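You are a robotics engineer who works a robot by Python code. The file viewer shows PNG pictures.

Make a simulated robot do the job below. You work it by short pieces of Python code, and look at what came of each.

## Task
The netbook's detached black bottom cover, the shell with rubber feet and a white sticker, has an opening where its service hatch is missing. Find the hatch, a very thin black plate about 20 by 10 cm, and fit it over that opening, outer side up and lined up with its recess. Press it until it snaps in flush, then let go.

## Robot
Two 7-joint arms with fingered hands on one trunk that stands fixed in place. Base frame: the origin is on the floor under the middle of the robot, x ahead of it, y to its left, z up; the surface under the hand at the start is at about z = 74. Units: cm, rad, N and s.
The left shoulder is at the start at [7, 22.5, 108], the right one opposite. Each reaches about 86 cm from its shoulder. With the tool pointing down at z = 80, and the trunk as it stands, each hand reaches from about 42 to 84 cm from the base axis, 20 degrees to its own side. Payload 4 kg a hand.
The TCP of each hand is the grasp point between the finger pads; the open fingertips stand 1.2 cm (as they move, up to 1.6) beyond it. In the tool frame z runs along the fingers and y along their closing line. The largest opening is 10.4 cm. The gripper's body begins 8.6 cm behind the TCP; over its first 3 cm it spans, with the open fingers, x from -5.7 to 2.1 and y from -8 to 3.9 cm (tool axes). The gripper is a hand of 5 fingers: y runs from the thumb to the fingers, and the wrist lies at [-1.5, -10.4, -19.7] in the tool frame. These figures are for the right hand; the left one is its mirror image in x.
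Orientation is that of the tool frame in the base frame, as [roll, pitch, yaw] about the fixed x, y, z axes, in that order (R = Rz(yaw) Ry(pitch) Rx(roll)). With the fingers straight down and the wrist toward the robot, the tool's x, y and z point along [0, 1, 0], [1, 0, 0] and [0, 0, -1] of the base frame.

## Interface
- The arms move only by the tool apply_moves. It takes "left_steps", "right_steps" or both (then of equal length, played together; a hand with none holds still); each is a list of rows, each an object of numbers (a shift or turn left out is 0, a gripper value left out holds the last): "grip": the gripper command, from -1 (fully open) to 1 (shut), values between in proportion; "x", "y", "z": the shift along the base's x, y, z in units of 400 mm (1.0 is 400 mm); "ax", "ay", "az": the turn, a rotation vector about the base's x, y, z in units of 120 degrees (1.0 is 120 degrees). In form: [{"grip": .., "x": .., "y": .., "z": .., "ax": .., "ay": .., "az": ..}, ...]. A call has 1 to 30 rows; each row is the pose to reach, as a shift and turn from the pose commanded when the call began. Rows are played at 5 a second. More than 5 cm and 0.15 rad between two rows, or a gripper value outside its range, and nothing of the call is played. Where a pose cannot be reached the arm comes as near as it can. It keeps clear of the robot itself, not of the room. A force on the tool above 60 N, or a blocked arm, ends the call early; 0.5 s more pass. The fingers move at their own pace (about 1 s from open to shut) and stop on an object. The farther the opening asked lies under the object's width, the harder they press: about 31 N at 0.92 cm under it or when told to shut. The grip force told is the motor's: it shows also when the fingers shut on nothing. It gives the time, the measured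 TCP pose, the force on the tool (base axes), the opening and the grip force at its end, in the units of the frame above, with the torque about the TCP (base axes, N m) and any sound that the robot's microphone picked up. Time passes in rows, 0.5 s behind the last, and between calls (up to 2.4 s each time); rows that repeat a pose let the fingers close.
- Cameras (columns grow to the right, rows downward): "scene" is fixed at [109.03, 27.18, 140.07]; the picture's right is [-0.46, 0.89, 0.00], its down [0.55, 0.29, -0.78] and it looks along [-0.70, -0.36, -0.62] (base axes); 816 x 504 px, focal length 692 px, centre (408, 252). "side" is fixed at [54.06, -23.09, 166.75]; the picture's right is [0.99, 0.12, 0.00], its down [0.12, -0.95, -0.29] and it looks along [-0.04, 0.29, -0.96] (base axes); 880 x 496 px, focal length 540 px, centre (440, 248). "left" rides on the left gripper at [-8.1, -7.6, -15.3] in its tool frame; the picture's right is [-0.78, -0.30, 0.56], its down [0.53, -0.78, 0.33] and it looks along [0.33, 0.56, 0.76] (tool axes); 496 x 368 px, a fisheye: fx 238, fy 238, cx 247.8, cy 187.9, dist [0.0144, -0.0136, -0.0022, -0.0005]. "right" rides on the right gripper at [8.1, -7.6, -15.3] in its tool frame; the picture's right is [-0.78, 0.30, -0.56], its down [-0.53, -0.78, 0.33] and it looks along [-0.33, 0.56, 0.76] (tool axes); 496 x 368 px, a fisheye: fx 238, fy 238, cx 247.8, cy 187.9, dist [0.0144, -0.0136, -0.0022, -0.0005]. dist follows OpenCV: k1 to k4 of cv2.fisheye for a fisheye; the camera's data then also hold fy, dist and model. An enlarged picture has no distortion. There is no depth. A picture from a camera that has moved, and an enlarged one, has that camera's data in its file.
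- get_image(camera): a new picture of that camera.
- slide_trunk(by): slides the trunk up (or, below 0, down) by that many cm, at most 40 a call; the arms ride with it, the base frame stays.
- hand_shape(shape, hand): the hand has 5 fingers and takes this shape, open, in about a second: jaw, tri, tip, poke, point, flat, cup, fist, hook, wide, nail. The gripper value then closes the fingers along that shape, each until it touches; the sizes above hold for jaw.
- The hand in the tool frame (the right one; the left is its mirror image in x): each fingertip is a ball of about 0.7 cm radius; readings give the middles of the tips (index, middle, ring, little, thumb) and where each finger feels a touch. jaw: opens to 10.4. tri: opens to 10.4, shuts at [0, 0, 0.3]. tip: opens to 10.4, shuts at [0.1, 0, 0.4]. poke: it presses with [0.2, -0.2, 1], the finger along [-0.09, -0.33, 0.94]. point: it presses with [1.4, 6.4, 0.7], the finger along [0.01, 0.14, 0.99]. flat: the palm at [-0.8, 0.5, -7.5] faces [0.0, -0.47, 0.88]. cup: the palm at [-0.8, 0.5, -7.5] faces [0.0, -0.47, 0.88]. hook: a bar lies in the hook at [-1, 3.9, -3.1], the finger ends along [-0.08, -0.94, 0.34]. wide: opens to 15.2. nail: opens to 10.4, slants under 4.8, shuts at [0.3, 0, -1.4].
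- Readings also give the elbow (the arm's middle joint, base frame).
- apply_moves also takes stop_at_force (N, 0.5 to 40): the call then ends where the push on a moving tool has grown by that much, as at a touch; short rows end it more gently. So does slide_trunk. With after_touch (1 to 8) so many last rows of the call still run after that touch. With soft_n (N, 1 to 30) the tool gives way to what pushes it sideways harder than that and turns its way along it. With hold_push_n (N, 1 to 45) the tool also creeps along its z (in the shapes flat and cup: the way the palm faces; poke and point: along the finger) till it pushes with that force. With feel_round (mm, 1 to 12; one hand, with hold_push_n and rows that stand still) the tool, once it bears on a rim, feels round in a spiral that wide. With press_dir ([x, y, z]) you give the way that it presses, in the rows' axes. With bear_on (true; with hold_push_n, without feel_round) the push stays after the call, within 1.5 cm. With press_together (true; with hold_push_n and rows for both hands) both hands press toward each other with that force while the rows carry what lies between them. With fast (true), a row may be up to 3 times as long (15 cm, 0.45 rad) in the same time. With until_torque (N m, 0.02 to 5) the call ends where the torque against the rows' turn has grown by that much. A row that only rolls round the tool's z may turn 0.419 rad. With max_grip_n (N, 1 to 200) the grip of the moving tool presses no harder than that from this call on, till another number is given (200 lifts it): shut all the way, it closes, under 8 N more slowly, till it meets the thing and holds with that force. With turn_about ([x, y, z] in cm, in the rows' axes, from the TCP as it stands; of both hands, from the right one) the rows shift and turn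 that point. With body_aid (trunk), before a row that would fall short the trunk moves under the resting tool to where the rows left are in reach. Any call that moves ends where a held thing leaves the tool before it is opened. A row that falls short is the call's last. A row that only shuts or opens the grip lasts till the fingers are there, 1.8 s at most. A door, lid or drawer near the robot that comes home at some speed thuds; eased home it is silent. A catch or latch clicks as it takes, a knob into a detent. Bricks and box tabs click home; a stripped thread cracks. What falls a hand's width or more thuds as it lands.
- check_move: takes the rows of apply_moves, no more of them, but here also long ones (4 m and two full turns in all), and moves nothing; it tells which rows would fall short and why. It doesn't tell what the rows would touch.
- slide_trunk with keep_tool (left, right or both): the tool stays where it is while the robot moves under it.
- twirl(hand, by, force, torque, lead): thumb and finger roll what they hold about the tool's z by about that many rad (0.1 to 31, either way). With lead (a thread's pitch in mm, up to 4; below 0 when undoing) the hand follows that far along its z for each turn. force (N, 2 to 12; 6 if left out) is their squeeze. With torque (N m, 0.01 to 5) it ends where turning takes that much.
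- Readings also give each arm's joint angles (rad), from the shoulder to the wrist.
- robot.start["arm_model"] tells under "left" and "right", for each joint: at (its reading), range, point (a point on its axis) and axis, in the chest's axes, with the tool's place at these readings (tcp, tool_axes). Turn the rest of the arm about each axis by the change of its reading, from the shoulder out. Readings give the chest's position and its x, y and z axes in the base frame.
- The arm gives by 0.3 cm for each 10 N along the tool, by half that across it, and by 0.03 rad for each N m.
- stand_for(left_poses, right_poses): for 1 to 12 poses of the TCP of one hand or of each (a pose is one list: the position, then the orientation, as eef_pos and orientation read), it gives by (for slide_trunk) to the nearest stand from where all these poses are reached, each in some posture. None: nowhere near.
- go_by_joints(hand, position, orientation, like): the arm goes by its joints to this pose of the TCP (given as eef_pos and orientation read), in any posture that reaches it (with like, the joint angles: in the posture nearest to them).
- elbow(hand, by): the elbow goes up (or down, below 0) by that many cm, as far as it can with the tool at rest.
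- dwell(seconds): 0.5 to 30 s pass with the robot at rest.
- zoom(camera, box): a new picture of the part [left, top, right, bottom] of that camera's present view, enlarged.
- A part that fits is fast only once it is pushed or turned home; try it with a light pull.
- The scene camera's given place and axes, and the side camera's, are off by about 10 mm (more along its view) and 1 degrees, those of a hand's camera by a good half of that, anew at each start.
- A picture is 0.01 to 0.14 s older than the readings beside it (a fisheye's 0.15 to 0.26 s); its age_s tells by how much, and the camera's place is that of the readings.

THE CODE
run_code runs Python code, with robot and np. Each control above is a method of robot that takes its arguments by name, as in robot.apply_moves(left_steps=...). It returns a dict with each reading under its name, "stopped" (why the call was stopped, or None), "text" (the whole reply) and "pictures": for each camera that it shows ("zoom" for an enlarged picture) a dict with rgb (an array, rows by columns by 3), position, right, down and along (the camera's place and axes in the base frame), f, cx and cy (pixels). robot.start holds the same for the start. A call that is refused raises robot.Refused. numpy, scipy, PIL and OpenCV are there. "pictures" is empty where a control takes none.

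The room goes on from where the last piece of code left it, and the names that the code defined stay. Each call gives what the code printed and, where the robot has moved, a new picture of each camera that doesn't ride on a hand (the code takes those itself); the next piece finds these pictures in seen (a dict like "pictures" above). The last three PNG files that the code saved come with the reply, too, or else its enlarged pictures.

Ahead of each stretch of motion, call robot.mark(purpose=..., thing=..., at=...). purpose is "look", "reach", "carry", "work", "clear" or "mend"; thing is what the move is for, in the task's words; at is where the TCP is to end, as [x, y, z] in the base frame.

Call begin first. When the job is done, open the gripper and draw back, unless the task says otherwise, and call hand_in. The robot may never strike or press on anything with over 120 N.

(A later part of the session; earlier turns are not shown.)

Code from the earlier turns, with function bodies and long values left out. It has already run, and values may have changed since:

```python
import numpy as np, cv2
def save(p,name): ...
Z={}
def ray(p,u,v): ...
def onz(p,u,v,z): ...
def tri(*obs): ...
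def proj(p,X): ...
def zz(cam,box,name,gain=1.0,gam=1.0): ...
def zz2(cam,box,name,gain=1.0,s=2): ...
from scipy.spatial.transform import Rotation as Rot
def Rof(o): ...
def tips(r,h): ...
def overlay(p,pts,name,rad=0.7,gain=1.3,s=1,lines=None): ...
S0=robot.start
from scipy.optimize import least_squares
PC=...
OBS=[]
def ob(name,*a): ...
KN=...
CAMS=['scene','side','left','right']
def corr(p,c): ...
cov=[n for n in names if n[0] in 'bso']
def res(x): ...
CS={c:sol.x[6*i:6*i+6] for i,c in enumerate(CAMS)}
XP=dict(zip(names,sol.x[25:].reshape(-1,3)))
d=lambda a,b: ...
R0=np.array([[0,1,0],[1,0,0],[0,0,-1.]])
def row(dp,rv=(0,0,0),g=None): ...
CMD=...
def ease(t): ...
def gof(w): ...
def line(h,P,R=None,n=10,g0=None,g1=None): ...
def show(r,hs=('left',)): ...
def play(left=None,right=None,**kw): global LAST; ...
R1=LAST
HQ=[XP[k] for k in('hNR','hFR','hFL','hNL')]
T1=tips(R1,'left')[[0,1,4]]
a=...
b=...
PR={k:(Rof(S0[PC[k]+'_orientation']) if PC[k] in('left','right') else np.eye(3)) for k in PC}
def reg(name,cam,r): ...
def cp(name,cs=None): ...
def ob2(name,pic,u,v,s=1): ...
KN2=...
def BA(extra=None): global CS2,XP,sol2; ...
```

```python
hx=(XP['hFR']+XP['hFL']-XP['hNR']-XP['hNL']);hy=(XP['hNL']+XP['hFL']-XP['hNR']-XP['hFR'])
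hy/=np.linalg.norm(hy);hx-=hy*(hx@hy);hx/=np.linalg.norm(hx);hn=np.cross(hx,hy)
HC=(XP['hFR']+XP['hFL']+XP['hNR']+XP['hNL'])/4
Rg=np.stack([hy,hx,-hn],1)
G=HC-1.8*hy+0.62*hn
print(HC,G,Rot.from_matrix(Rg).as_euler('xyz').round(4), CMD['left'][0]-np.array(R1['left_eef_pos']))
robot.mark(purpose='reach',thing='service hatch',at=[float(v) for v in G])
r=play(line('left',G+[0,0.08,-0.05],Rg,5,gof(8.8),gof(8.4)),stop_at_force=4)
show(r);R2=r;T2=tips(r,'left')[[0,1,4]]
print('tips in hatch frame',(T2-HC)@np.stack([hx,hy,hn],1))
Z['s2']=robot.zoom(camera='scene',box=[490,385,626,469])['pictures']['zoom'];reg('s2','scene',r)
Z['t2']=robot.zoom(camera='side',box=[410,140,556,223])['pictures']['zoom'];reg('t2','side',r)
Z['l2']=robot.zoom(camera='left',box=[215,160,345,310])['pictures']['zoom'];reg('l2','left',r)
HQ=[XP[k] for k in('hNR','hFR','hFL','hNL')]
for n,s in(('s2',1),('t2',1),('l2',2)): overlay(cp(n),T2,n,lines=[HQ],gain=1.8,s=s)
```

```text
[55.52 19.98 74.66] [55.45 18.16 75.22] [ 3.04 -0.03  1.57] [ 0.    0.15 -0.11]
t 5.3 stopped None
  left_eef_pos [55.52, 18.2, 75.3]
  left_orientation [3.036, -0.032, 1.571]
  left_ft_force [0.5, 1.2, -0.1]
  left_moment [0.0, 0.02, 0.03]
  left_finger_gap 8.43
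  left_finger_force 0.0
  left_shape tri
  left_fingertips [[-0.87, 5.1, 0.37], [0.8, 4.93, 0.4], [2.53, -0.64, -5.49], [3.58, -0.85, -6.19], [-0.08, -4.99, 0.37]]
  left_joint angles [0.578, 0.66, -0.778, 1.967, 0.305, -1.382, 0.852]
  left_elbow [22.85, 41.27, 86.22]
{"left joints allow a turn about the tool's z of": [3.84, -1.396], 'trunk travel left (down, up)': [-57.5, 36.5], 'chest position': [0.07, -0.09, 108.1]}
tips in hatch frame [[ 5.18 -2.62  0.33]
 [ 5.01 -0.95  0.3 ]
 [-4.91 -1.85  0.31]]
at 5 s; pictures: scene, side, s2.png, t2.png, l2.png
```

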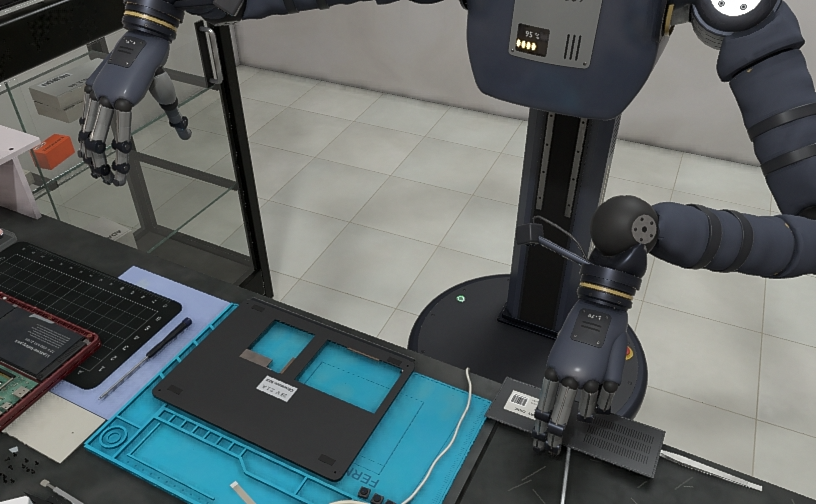

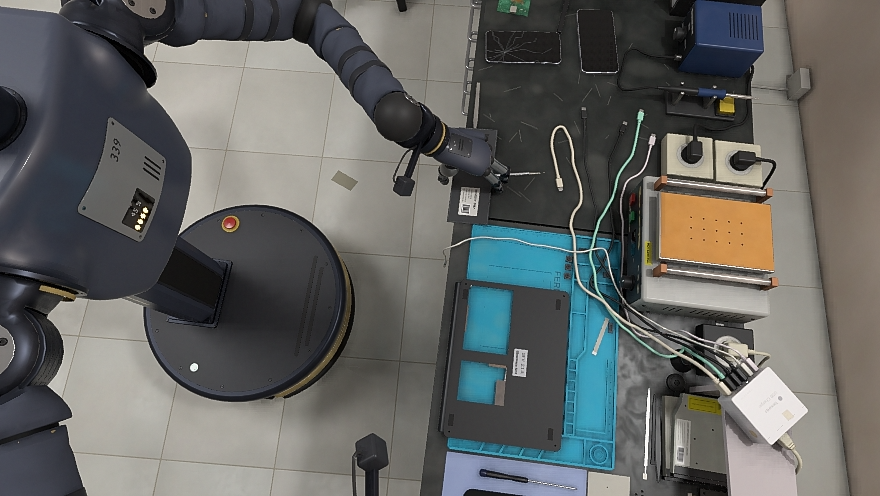

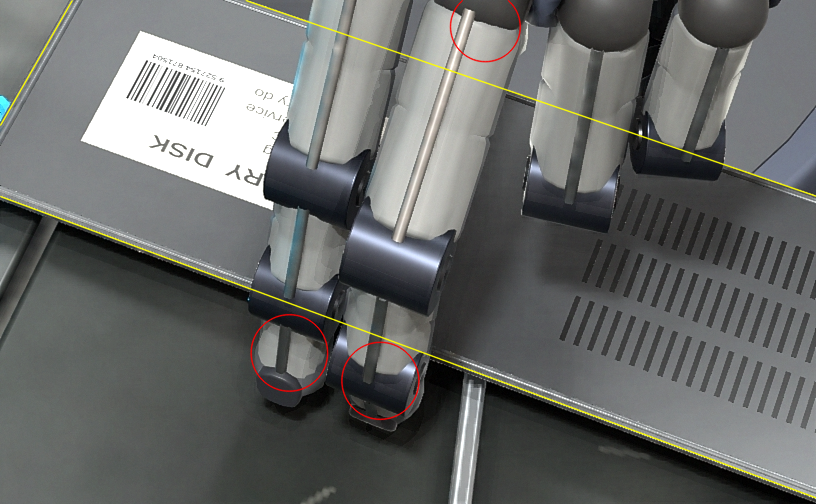

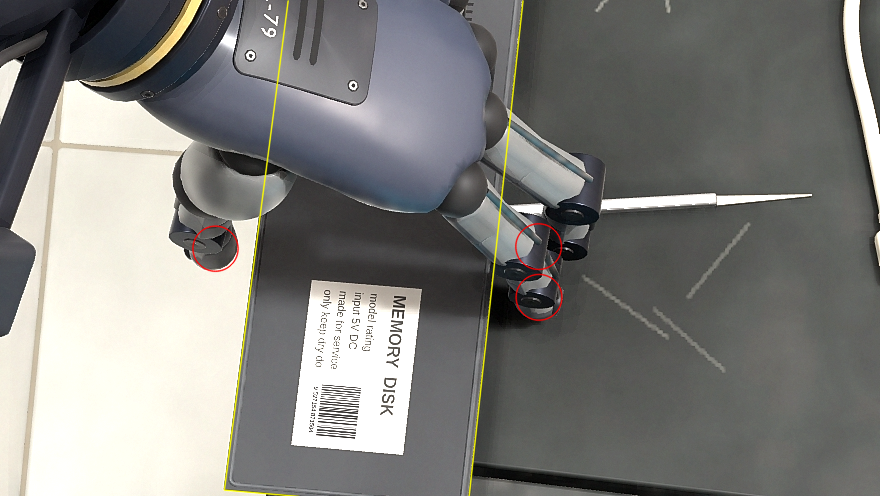

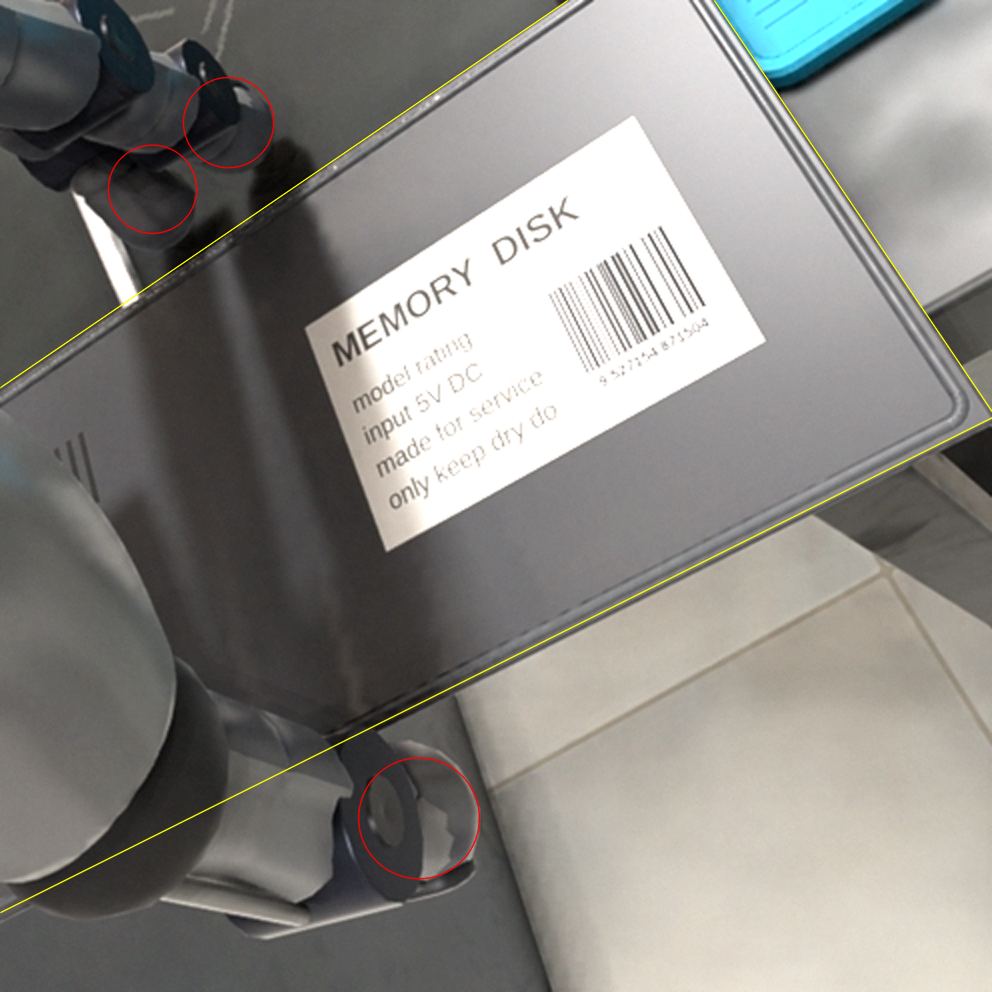

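```python
dp=-0.17*hn
r=play([row(dp,g=gof(8.4)),row(dp,g=1),row(dp,g=1),row(dp,g=1)],max_grip_n=7)
show(r);R3=r;T3=tips(r,'left')[[0,1,4]]
print('tips in hatch frame',(T3-HC)@np.stack([hx,hy,hn],1))
Z['s3']=robot.zoom(camera='scene',box=[480,365,680,490])['pictures']['zoom'];reg('s3','scene',r)
Z['t3']=robot.zoom(camera='side',box=[380,120,580,233])['pictures']['zoom'];reg('t3','side',r)
Z['l3']=robot.zoom(camera='left',box=[215,160,345,310])['pictures']['zoom'];reg('l3','left',r)
for n,s in(('s3',1),('t3',1),('l3',2)): overlay(cp(n),T3,n,lines=[HQ],gain=1.8,s=s)
```

```text
t 7.2 stopped None
  left_eef_pos [55.5, 18.18, 75.29]
  left_orientation [3.035, -0.03, 1.57]
  left_ft_force [-1.3, 0.8, 2.5]
  left_mean force [-0.55, 0.29, 2.14]
  left_moment [0.0, 0.01, -0.02]
  left_finger_gap 6.43
  left_finger_force 7.3
  left_shape tri
  left_fingertips [[-0.89, 3.79, 0.38], [0.85, 4.08, 0.38], [2.49, -0.64, -6.23], [3.62, -0.66, -6.75], [0.15, -3.72, 0.3]]
  left_touch [[-0.89, 3.78, 1.13], [0.94, 4.03, 1.18], None, None, [0.01, -3.34, 0.57]]
  left_joint angles [0.576, 0.66, -0.778, 1.965, 0.305, -1.381, 0.852]
  left_elbow [22.85, 41.27, 86.22]
{"left joints allow a turn about the tool's z of": [3.84, -1.396], 'trunk travel left (down, up)': [-57.5, 36.5], 'chest position': [-0.15, -0.07, 107.98]}
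tips in hatch frame [[ 3.85 -2.66  0.32]
 [ 4.14 -0.92  0.31]
 [-3.66 -1.63  0.37]]
at 7 s; pictures: scene, side, s3.png, t3.png, l3.png
```

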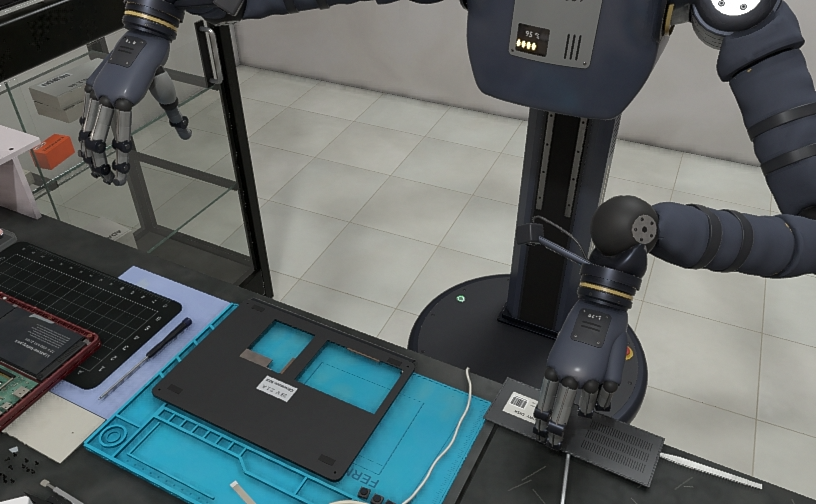

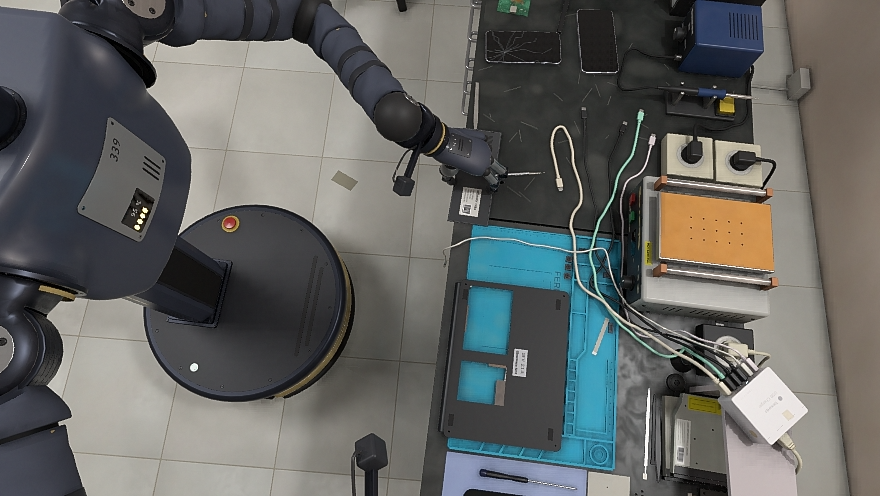

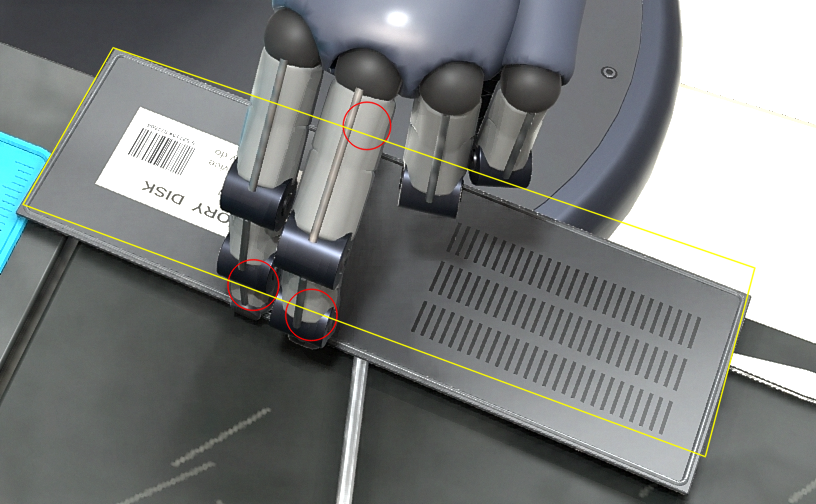

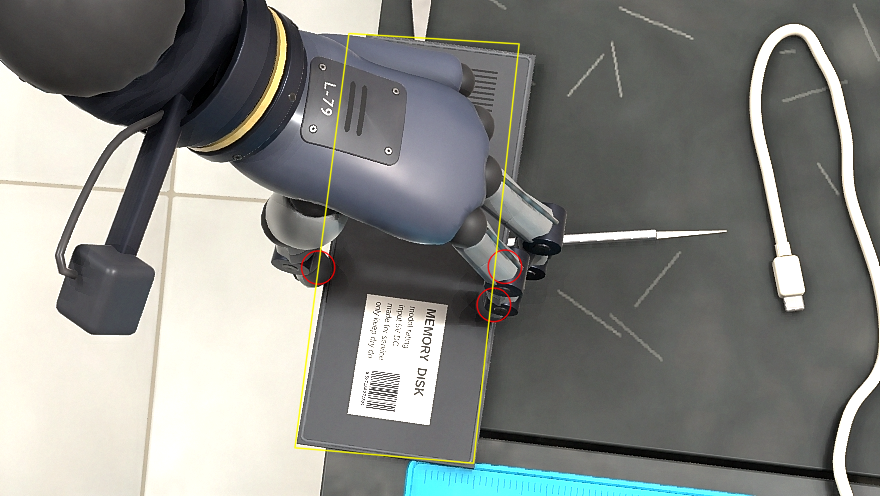

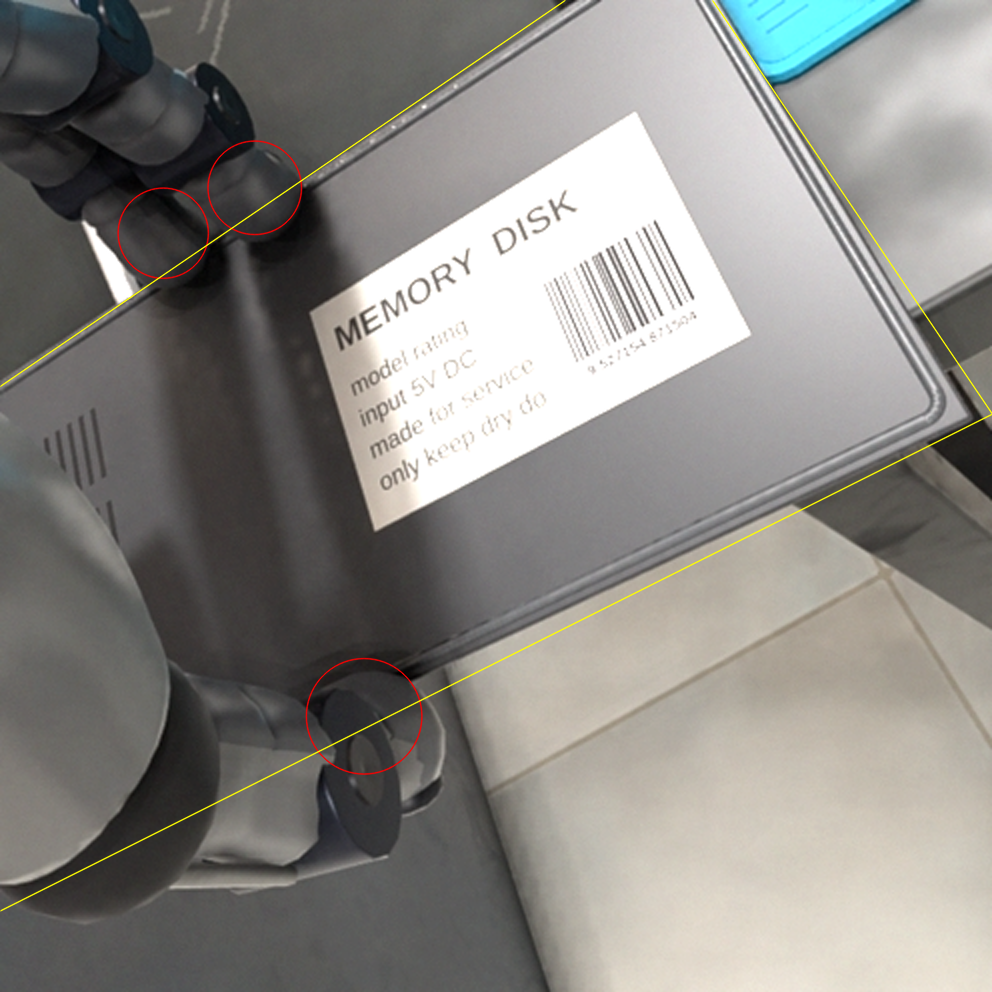

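```python
HF=np.stack([hx,hy,hn],1)
HM={k:(XP[k]-HC)@HF for k in XP if k[0] in'hl'}
for k in HM: HM[k][2]=0
print(HM)
def fit_h(obs,C0=None,R0_=None):
    C0=HC if C0 is None else C0; R0_=HF if R0_ is None else R0_
    P={o[1]:cp(o[1]) for o in obs}
    def res(x):
        R=Rot.from_rotvec(x[3:]).as_matrix()@R0_;r=[]
        for n,pic,u,v,s in obs:
            r+=list((proj(P[pic],C0+x[:3]+R@HM[n])[0]-[(u+.5)/s,(v+.5)/s])/max(0.6,P[pic]['f']*(0.0004 if PC[pic] in('scene','side') else 0.002)))
        return np.array(r)
    s=least_squares(res,np.zeros(6),loss='soft_l1',f_scale=2)
    C=C0+s.x[:3];R=Rot.from_rotvec(s.x[3:]).as_matrix()@R0_
    print('res',s.fun.round(1));print('C',C,'rpy deg',np.degrees(Rot.from_matrix(R).as_euler('xyz')))
    for k in('hNR','hFR','hFL','hNL'): print(k,C+R@HM[k])
    return C,R
C3,H3=fit_h([('hNR','s3',112,50,1),('hFR','s3',17,210,1),('hFL','s3',689,491,1),('hNL','s3',750,296,1),('lNR','s3',141,107,1),('lFR','s3',95,184,1),
 ('hNR','t3',297,445,1),('hFR','t3',476,463,1),('hFL','t3',536,55,1),('lNR','t3',347,414,1),('lFR','t3',431,425,1),('lFL','t3',448,305,1),('lNL','t3',367,294,1),
 ('lNR','l3',751,333,2),('lFR','l3',637,112,2),('lFL','l3',309,311,2),('lNL','l3',374,531,2),('hNR','l3',972,417,2)])
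print((T3-C3)@H3)
Pt=np.array(R3['left_eef_pos'])+np.array([t for t in R3['left_touch'] if t])@Rof(R3['left_orientation']).T
print(Pt,(Pt-C3)@H3)
zz2('left',[222,165,282,225],'l3a',3.0)
zz('scene',[500,400,636,484],'s3a',2.2)
```

```text
{'hFL': array([3.7 , 9.55, 0.  ]), 'hFR': array([ 3.7 , -9.53,  0.  ]), 'hNL': array([-3.7 ,  9.53,  0.  ]), 'hNR': array([-3.7 , -9.55,  0.  ]), 'lFL': array([ 1.63, -2.53,  0.  ]), 'lFR': array([ 1.64, -7.98,  0.  ]), 'lNL': array([-1.81, -2.56,  0.  ]), 'lNR': array([-1.81, -7.98,  0.  ])}
res [ 3.7 -0.   0.3  0.2  0.4  0.4  1.3  0.5 -0.3  1.   0.3 -0.4 -0.6 -1.8 -1.8  3.5 -1.6 -1.2  0.3 -0.1 -1.3 -0.2 -0.  -1.3 -0.   0.3  1.3 -0.7 -0.2
 -1.7  0.7 -1.2  2.9 -1.8 -0.  -1.3]
C [55.95 20.01 74.37] rpy deg [ 0.87 -3.86 -2.23]
hNR [51.9  10.61 73.98]
hFR [59.29 10.35 74.48]
hFL [60.   29.42 74.77]
hNL [52.63 29.68 74.27]
[[ 3.51 -2.58  0.72]
 [ 3.74 -0.84  0.76]
 [-4.03 -1.81  0.53]]
[[59.38 17.31 74.54]
 [59.63 19.14 74.57]
 [52.24 18.22 74.37]] [[ 3.53 -2.57 -0.03]
 [ 3.72 -0.73 -0.04]
 [-3.63 -1.93  0.27]]
at 7 s; pictures: l3a.png, s3a.png
```

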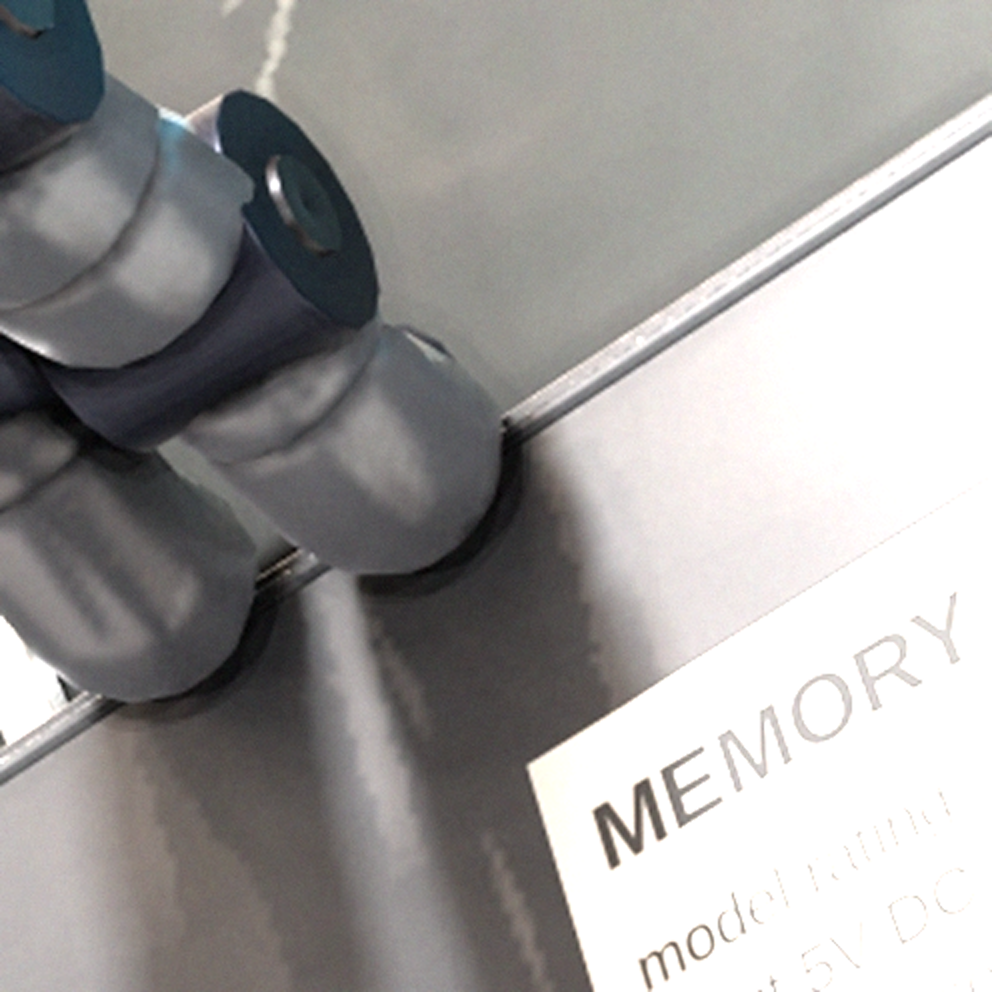

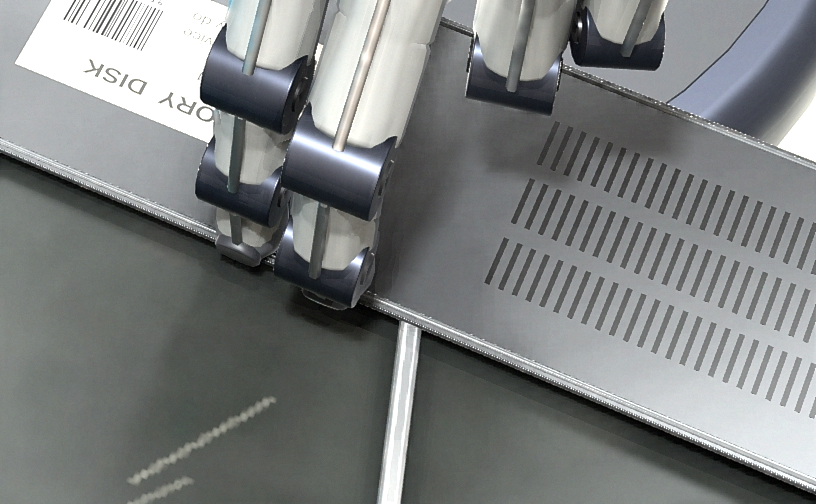

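```python
robot.mark(purpose='mend',thing='service hatch',at=[55.8,18.2,75.5])
dp=np.array([0.0,0,0.35])
r=play([row(dp,g=gof(7.6)),row(dp+[0.25,0,0],g=gof(9.0)),row(dp+[0.3,0,0],g=gof(9.0))])
show(r);R4=r;T4=tips(r,'left')[[0,1,4]]
Z['s4']=robot.zoom(camera='scene',box=[480,365,680,490])['pictures']['zoom'];reg('s4','scene',r)
Z['t4']=robot.zoom(camera='side',box=[380,120,580,233])['pictures']['zoom'];reg('t4','side',r)
Z['l4']=robot.zoom(camera='left',box=[215,160,345,310])['pictures']['zoom'];reg('l4','left',r)
HQ3=[C3+H3@HM[k] for k in('hNR','hFR','hFL','hNL')]
for n,s in(('s4',1),('t4',1),('l4',2)): overlay(cp(n),T4,n,gain=1.8,s=s)
for n,s in(('s4',1),('t4',1),('l4',2)): print(n,{k:(proj(cp(n),C3+H3@HM[k])[0]*s).round(0).tolist() for k in HM})
```

```text
t 8.3 stopped None
  left_eef_pos [55.69, 18.33, 75.31]
  left_orientation [3.036, -0.032, 1.571]
  left_ft_force [0.1, -0.1, -0.3]
  left_moment [0.0, 0.02, 0.0]
  left_finger_gap 9.17
  left_finger_force 0.0
  left_shape tri
  left_fingertips [[-0.89, 5.0, 0.41], [0.79, 5.2, 0.32], [2.48, -0.71, -5.97], [3.68, -0.83, -6.5], [-0.03, -5.21, 0.28]]
  left_joint angles [0.585, 0.656, -0.775, 1.958, 0.311, -1.384, 0.845]
  left_elbow [23.18, 41.62, 86.33]
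{"left joints allow a turn about the tool's z of": [3.84, -1.396], 'trunk travel left (down, up)': [-57.5, 36.5], 'chest position': [-0.07, 0.07, 107.96]}
s4 {'hFL': [690.0, 492.0], 'hFR': [18.0, 211.0], 'hNL': [752.0, 297.0], 'hNR': [117.0, 50.0], 'lFL': [275.0, 257.0], 'lFR': [96.0, 184.0], 'lNL': [315.0, 177.0], 'lNR': [141.0, 109.0]}
t4 {'hFL': [535.0, 54.0], 'hFR': [475.0, 467.0], 'hNL': [366.0, 36.0], 'hNR': [297.0, 444.0], 'lFL': [448.0, 304.0], 'lFR': [430.0, 425.0], 'lNL': [367.0, 295.0], 'lNR': [348.0, 414.0]}
l4 {'hFL': [-205.0, 542.0], 'hFR': [705.0, -52.0], 'hNL': [-181.0, 988.0], 'hNR': [1015.0, 442.0], 'lFL': [336.0, 327.0], 'lFR': [667.0, 127.0], 'lNL': [411.0, 550.0], 'lNR': [791.0, 355.0]}
at 8 s; pictures: scene, side, s4.png, t4.png, l4.png
```

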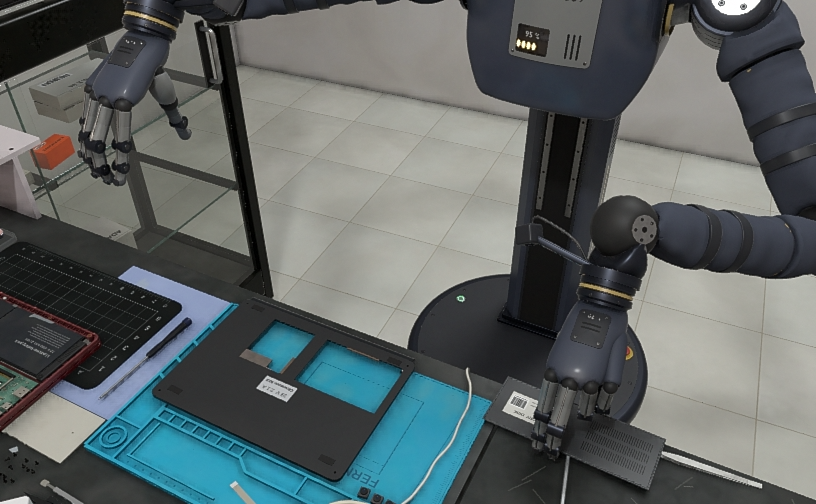

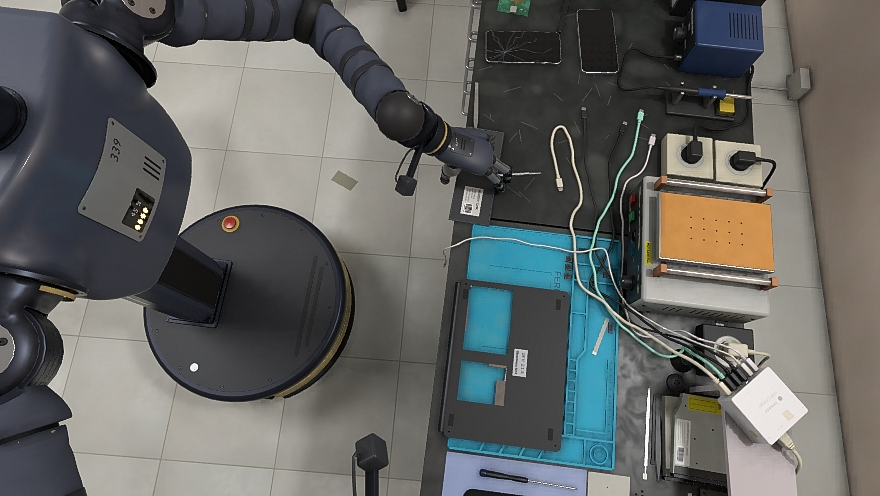

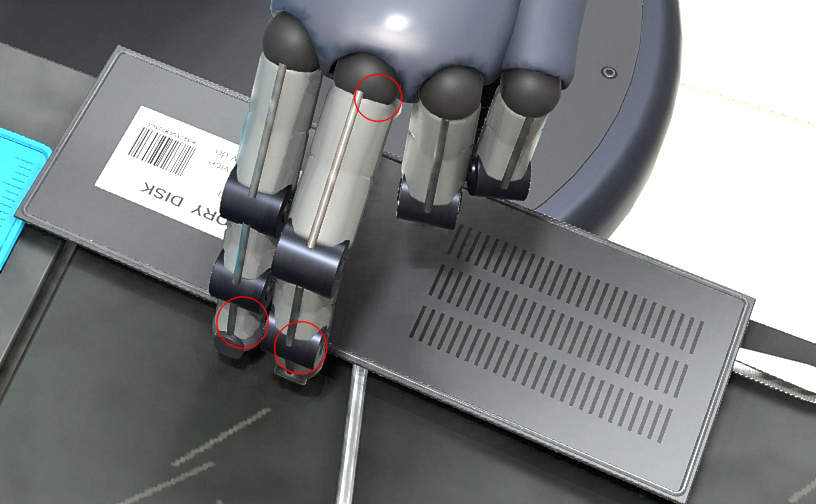

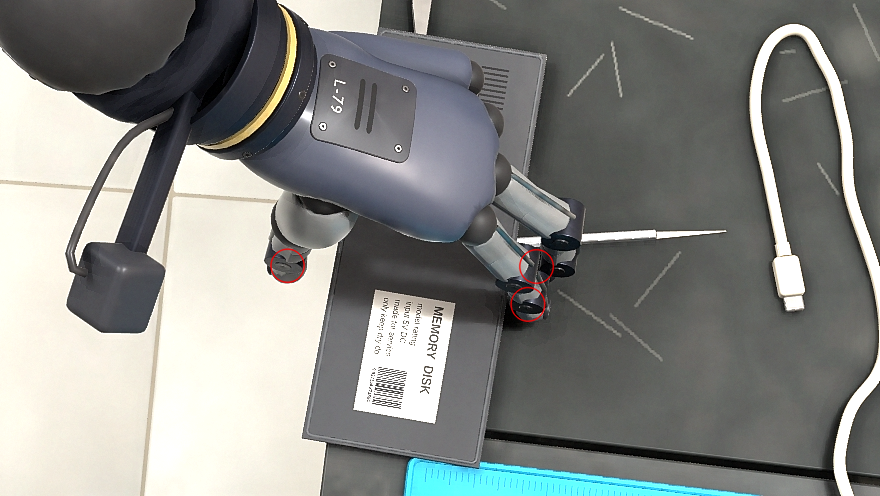

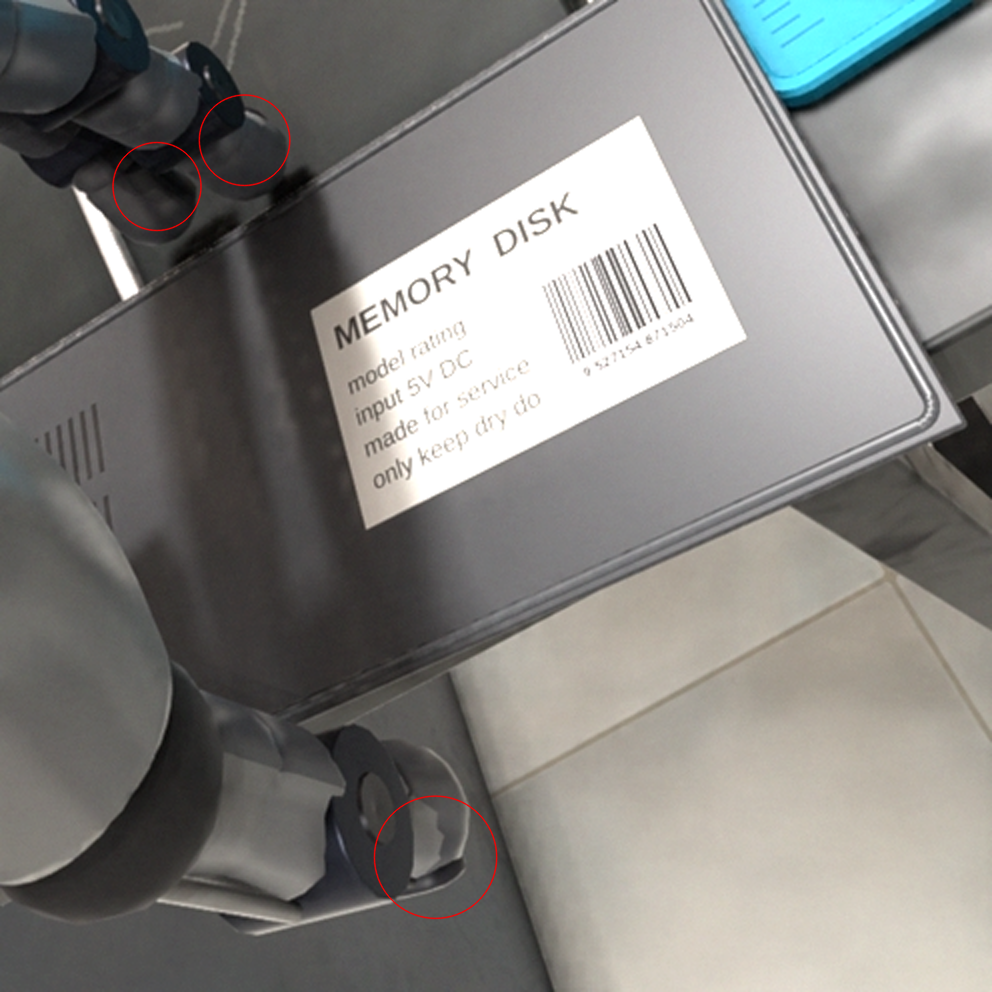

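```python
C4,H4=fit_h([('hNR','s4',119,45,1),('hFR','s4',14,214,1),('hFL','s4',691,504,1),('hNL','s4',754,298,1),('lNR','s4',141,106,1),('lFR','s4',95,184,1),
 ('hNR','t4',302,438,1),('hFR','t4',479,465,1),('hFL','t4',548,54,1),('lNR','t4',353,409,1),('lFR','t4',436,423,1),('lFL','t4',456,303,1),('lNL','t4',374,290,1),
 ('lNR','l4',746,337,2),('lFR','l4',640,115,2),('lFL','l4',310,310,2),('lNL','l4',365,530,2),('hNR','l4',966,424,2)])
print((T4-C4)@H4)
C4b,H4b=fit_h([('hNR','s4',119,45,1),('hFR','s4',14,214,1),('hFL','s4',691,504,1),('hNL','s4',754,298,1),('lNR','s4',141,106,1),('lFR','s4',95,184,1),
 ('hNR','t4',302,438,1),('hFR','t4',479,465,1),('hFL','t4',548,54,1),('lNR','t4',353,409,1),('lFR','t4',436,423,1),('lFL','t4',456,303,1),('lNL','t4',374,290,1)])
zz('scene',[590,420,726,504],'s4a',2.0)
zz('scene',[470,385,606,469],'s4b',2.0)
zz2('left',[60,230,260,368],'l4a',2.0)
```

```text
res [ 1.  -0.   2.1 -0.1 -2.7 -0.3  3.5  0.8  2.1 -0.2  0.6  1.2 -0.3 -2.   0.6  0.1 -1.4 -1.5  0.3 -0.9 -0.3 -1.2  0.  -2.3  1.1 -1.7  4.5 -1.   2.7
 -1.8  2.4 -1.1  4.5 -1.6  3.8 -1.6]
C [56.3  20.11 74.71] rpy deg [ 1.09 -0.71 -3.09]
hNR [52.09 10.77 74.48]
hFR [59.49 10.4  74.57]
hFL [60.51 29.45 74.94]
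hNL [53.12 29.82 74.85]
[[ 4.55 -2.42  0.68]
 [ 4.65 -0.73  0.81]
 [-5.66 -2.09 -0.12]]
res [-0.5 -0.   0.8 -0.4 -4.2 -0.8  1.6  0.8  0.6 -0.2 -0.8  1.  -0.2 -0.6  0.7  1.1 -2.  -0.3  0.3  0.4 -0.2 -0.  -0.1 -1.2  0.9 -0.4]
C [56.3  20.06 74.69] rpy deg [ 1.   -0.87 -3.02]
hNR [52.1  10.72 74.46]
hFR [59.5  10.36 74.58]
hFL [60.49 29.41 74.91]
hNL [53.1  29.77 74.8 ]
at 8 s; pictures: s4a.png, s4b.png, l4a.png
```

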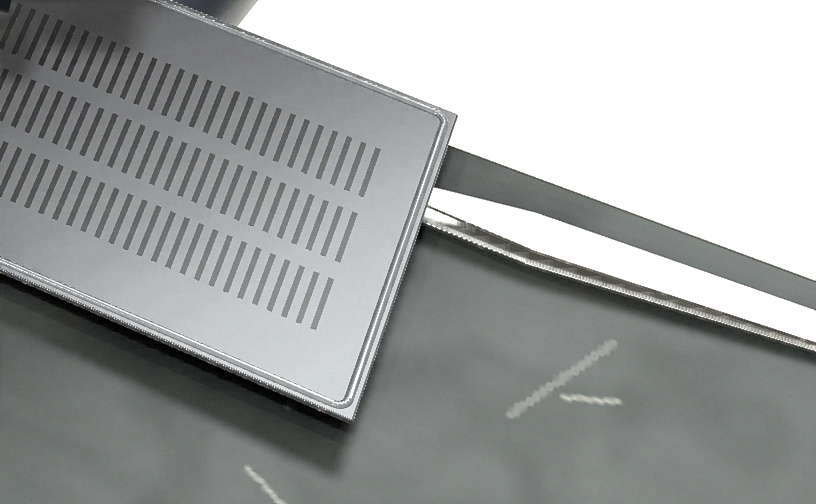

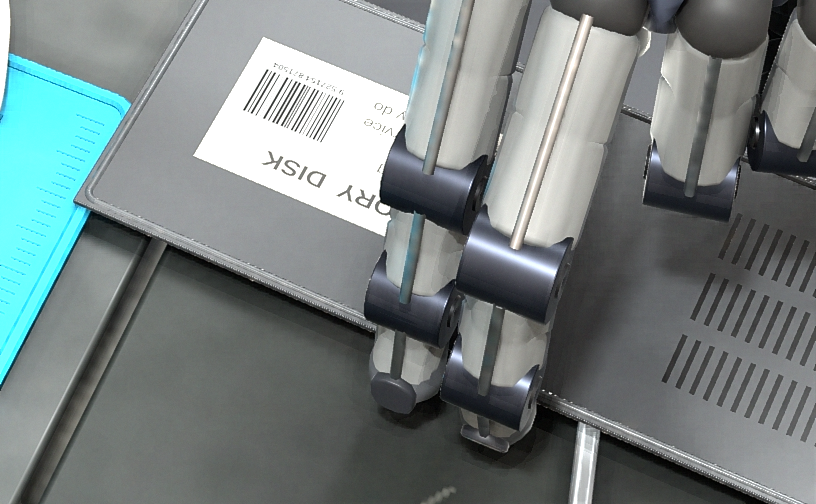

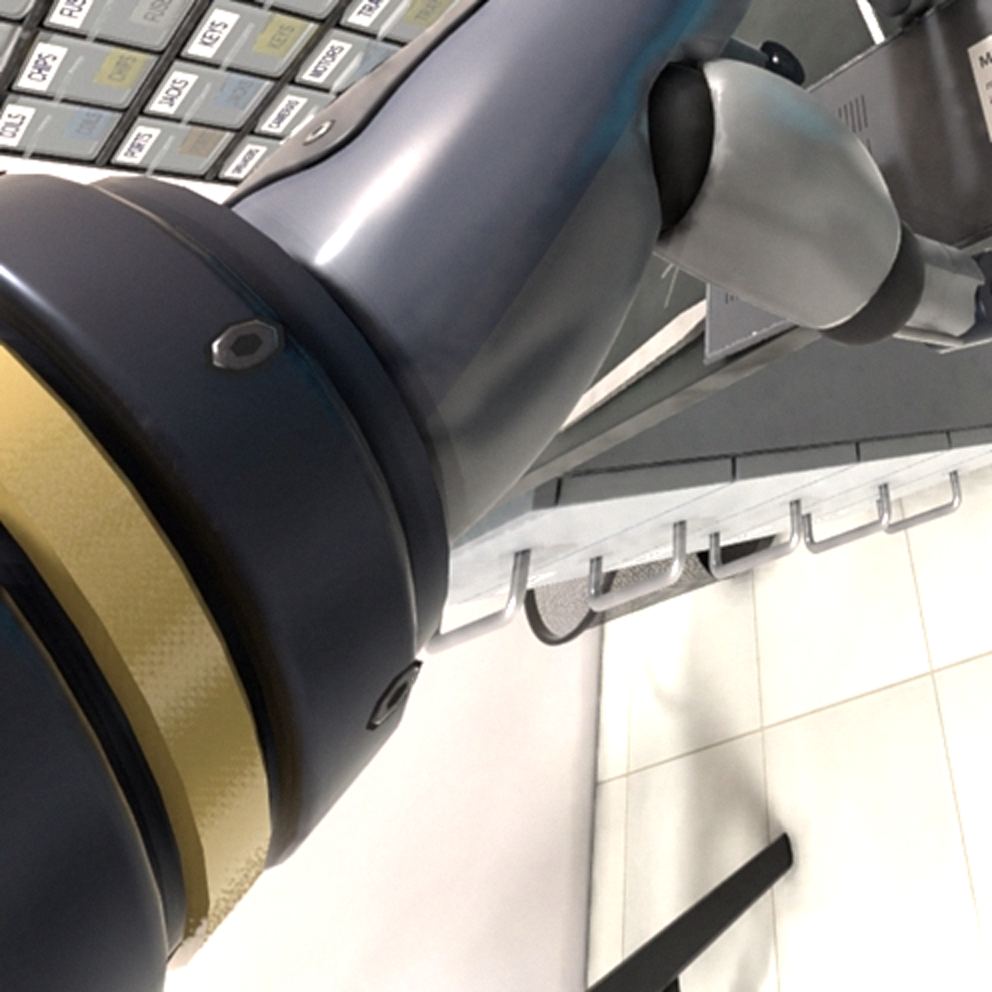

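```python
def Rtool(roll,pitch,yaw): return Rot.from_euler('xyz',np.radians([roll,pitch,yaw])).as_matrix()@R0
Rg2=Rtool(1.2,-5.6,-2.5)
p0,r0=CMD['left'];print(p0)
rv=Rot.from_matrix(Rg2@r0.T).as_rotvec()
robot.mark(purpose='mend',thing='service hatch',at=[55.0,18.3,74.75])
rows=[row([0.12,0.15,-0.2],rv*0.6),row([0.15,0.25,-0.35],rv)]+[row([0.15,0.25,-0.35-0.1*i],rv) for i in range(1,8)]
r=play(rows,stop_at_force=1.5)
show(r);R5=r;T5=tips(r,'left')[[0,1,4]];print(T5,(T5-C4b)@H4b);print(r['text'][:300])
Z['s5']=robot.zoom(camera='scene',box=[490,385,626,469])['pictures']['zoom'];reg('s5','scene',r)
Z['l5']=robot.zoom(camera='left',box=[215,160,345,310])['pictures']['zoom'];reg('l5','left',r)
for n,s in(('s5',1),('l5',2)): overlay(cp(n),T5,n,gain=1.8,s=s)
```

```text
[55.77 18.25 75.35]
t 10.2 stopped stopped in row 7 (left hand): the force on the tool changed by as much as was asked; the commanded pose now lies on the row's line, as far along as the tool got
  left_eef_pos [55.87, 18.49, 74.71]
  left_orientation [3.044, -0.023, 1.533]
  left_ft_force [0.7, -0.3, -0.1]
  left_moment [0.0, 0.03, -0.02]
  left_finger_gap 9.04
  left_finger_force 0.1
  left_shape tri
  left_fingertips [[-0.89, 5.19, 0.36], [0.86, 5.21, 0.29], [2.54, -0.67, -5.62], [3.72, -0.88, -6.15], [0.02, -5.39, 0.34]]
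  left_joint angles [0.578, 0.674, -0.77, 1.937, 0.349, -1.328, 0.806]
  left_elbow [22.66, 42.06, 86.19]
{"left joints allow a turn about the tool's z of": [3.665, -1.047], 'trunk travel left (down, up)': [-57.5, 36.5], 'chest position': [-0.07, 0.07, 107.96], 'stopped in row 7 (left hand)': "the force on the tool changed by as much as was asked; the commanded pose now lies on the row's line, as far along as the tool got"}
[[61.03 17.4  74.84]
 [61.11 19.15 74.95]
 [50.54 18.73 73.85]] [[ 4.87 -2.41  0.12]
 [ 4.86 -0.66  0.2 ]
 [-5.69 -1.65 -0.73]]
time: 10.2
left_eef_pos: [55.87, 18.49, 74.71]
left_orientation: [3.044, -0.023, 1.533]
left_ft_force: [0.7, -0.3, -0.1]
left_moment: [0.0, 0.03, -0.02]
left_finger_gap: 9.04
left_finger_force: 0.1
left_shape: tri
left_fingertips: [[-0.89, 5.19, 0.36], [0.86, 5.21, 0.29], [2.54, -0.67, -5.62], [3.72
at 10 s; pictures: scene, side, s5.png, l5.png
```

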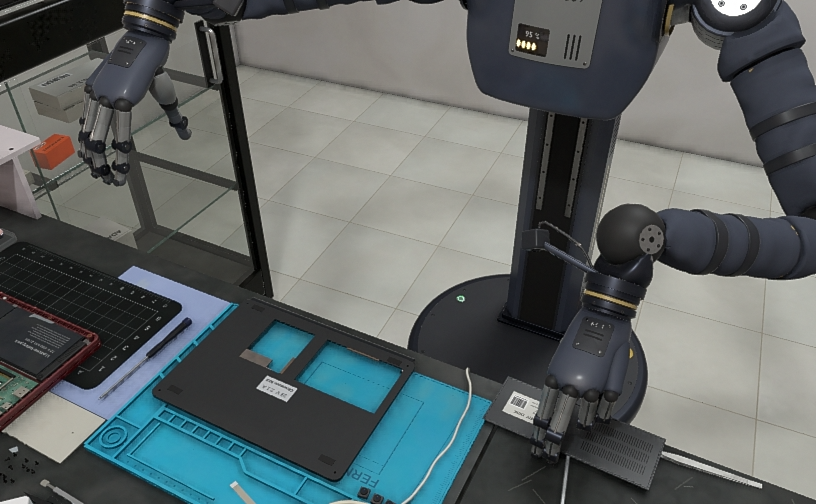

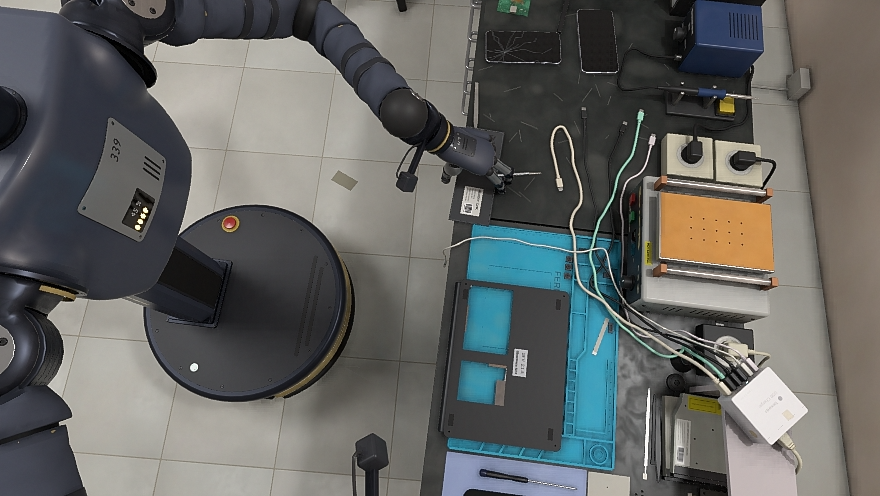

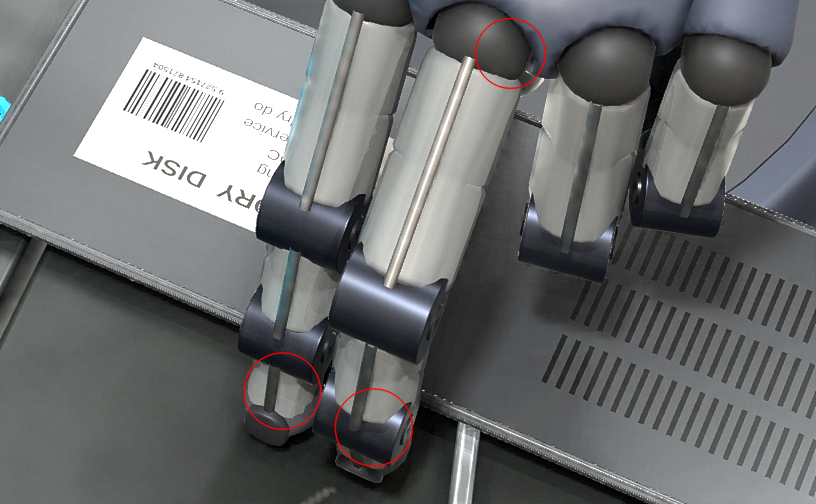

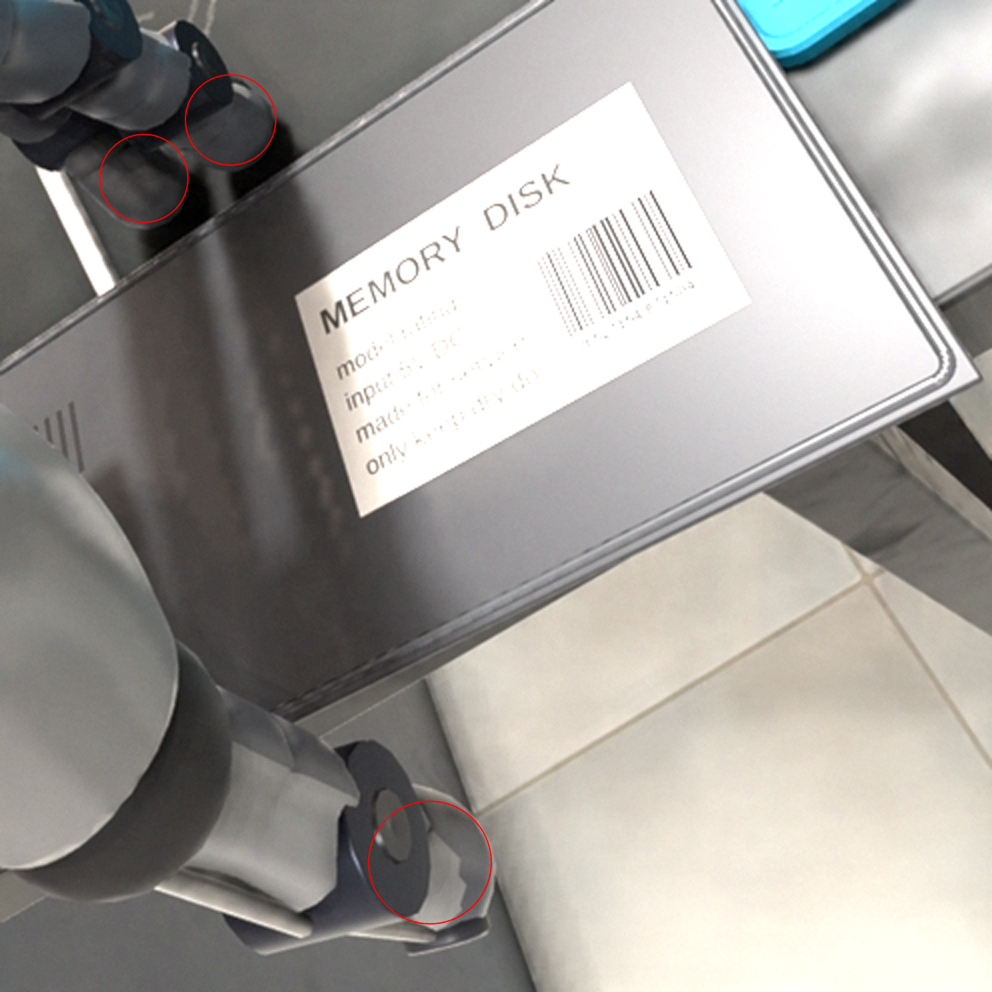

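```python
robot.mark(purpose='mend',thing='service hatch',at=[55.25,18.5,74.7])
xs=[-0.3,-0.7,-1.1,-1.4,-1.45,-1.2,-0.8,-0.65]
r=play([row([x,0,0]) for x in xs],stop_at_force=6)
show(r);R6=r;T6=tips(r,'left')[[0,1,4]];print(T6)
def shots(i,r,sb=[480,365,690,495],tb=[380,120,580,233],lb=[215,160,345,310],T=None,gain=1.8):
    for n,c,b,s in((f's{i}','scene',sb,1),(f't{i}','side',tb,1),(f'l{i}','left',lb,2)):
        Z[n]=robot.zoom(camera=c,box=b)['pictures']['zoom'];reg(n,c,r);overlay(cp(n),T,n,gain=gain,s=s)
shots(6,r,T=T6)
```

```text
t 12.1 stopped None
  left_eef_pos [55.11, 18.4, 74.53]
  left_orientation [3.044, -0.021, 1.53]
  left_ft_force [0.3, 0.0, -0.5]
  left_moment [0.01, 0.01, -0.01]
  left_finger_gap 9.04
  left_finger_force 0.2
  left_shape tri
  left_fingertips [[-0.89, 5.19, 0.36], [0.86, 5.21, 0.29], [2.54, -0.67, -5.62], [3.72, -0.88, -6.15], [0.02, -5.39, 0.34]]
  left_joint angles [0.56, 0.682, -0.768, 1.965, 0.342, -1.339, 0.817]
  left_elbow [22.04, 42.3, 86.41]
{"left joints allow a turn about the tool's z of": [3.84, -1.047], 'trunk travel left (down, up)': [-57.5, 36.5], 'chest position': [-0.07, 0.07, 107.96]}
[[60.27 17.3  74.66]
 [60.35 19.04 74.77]
 [49.78 18.66 73.67]]
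at 12 s; pictures: scene, side, s6.png, t6.png, l6.png
```

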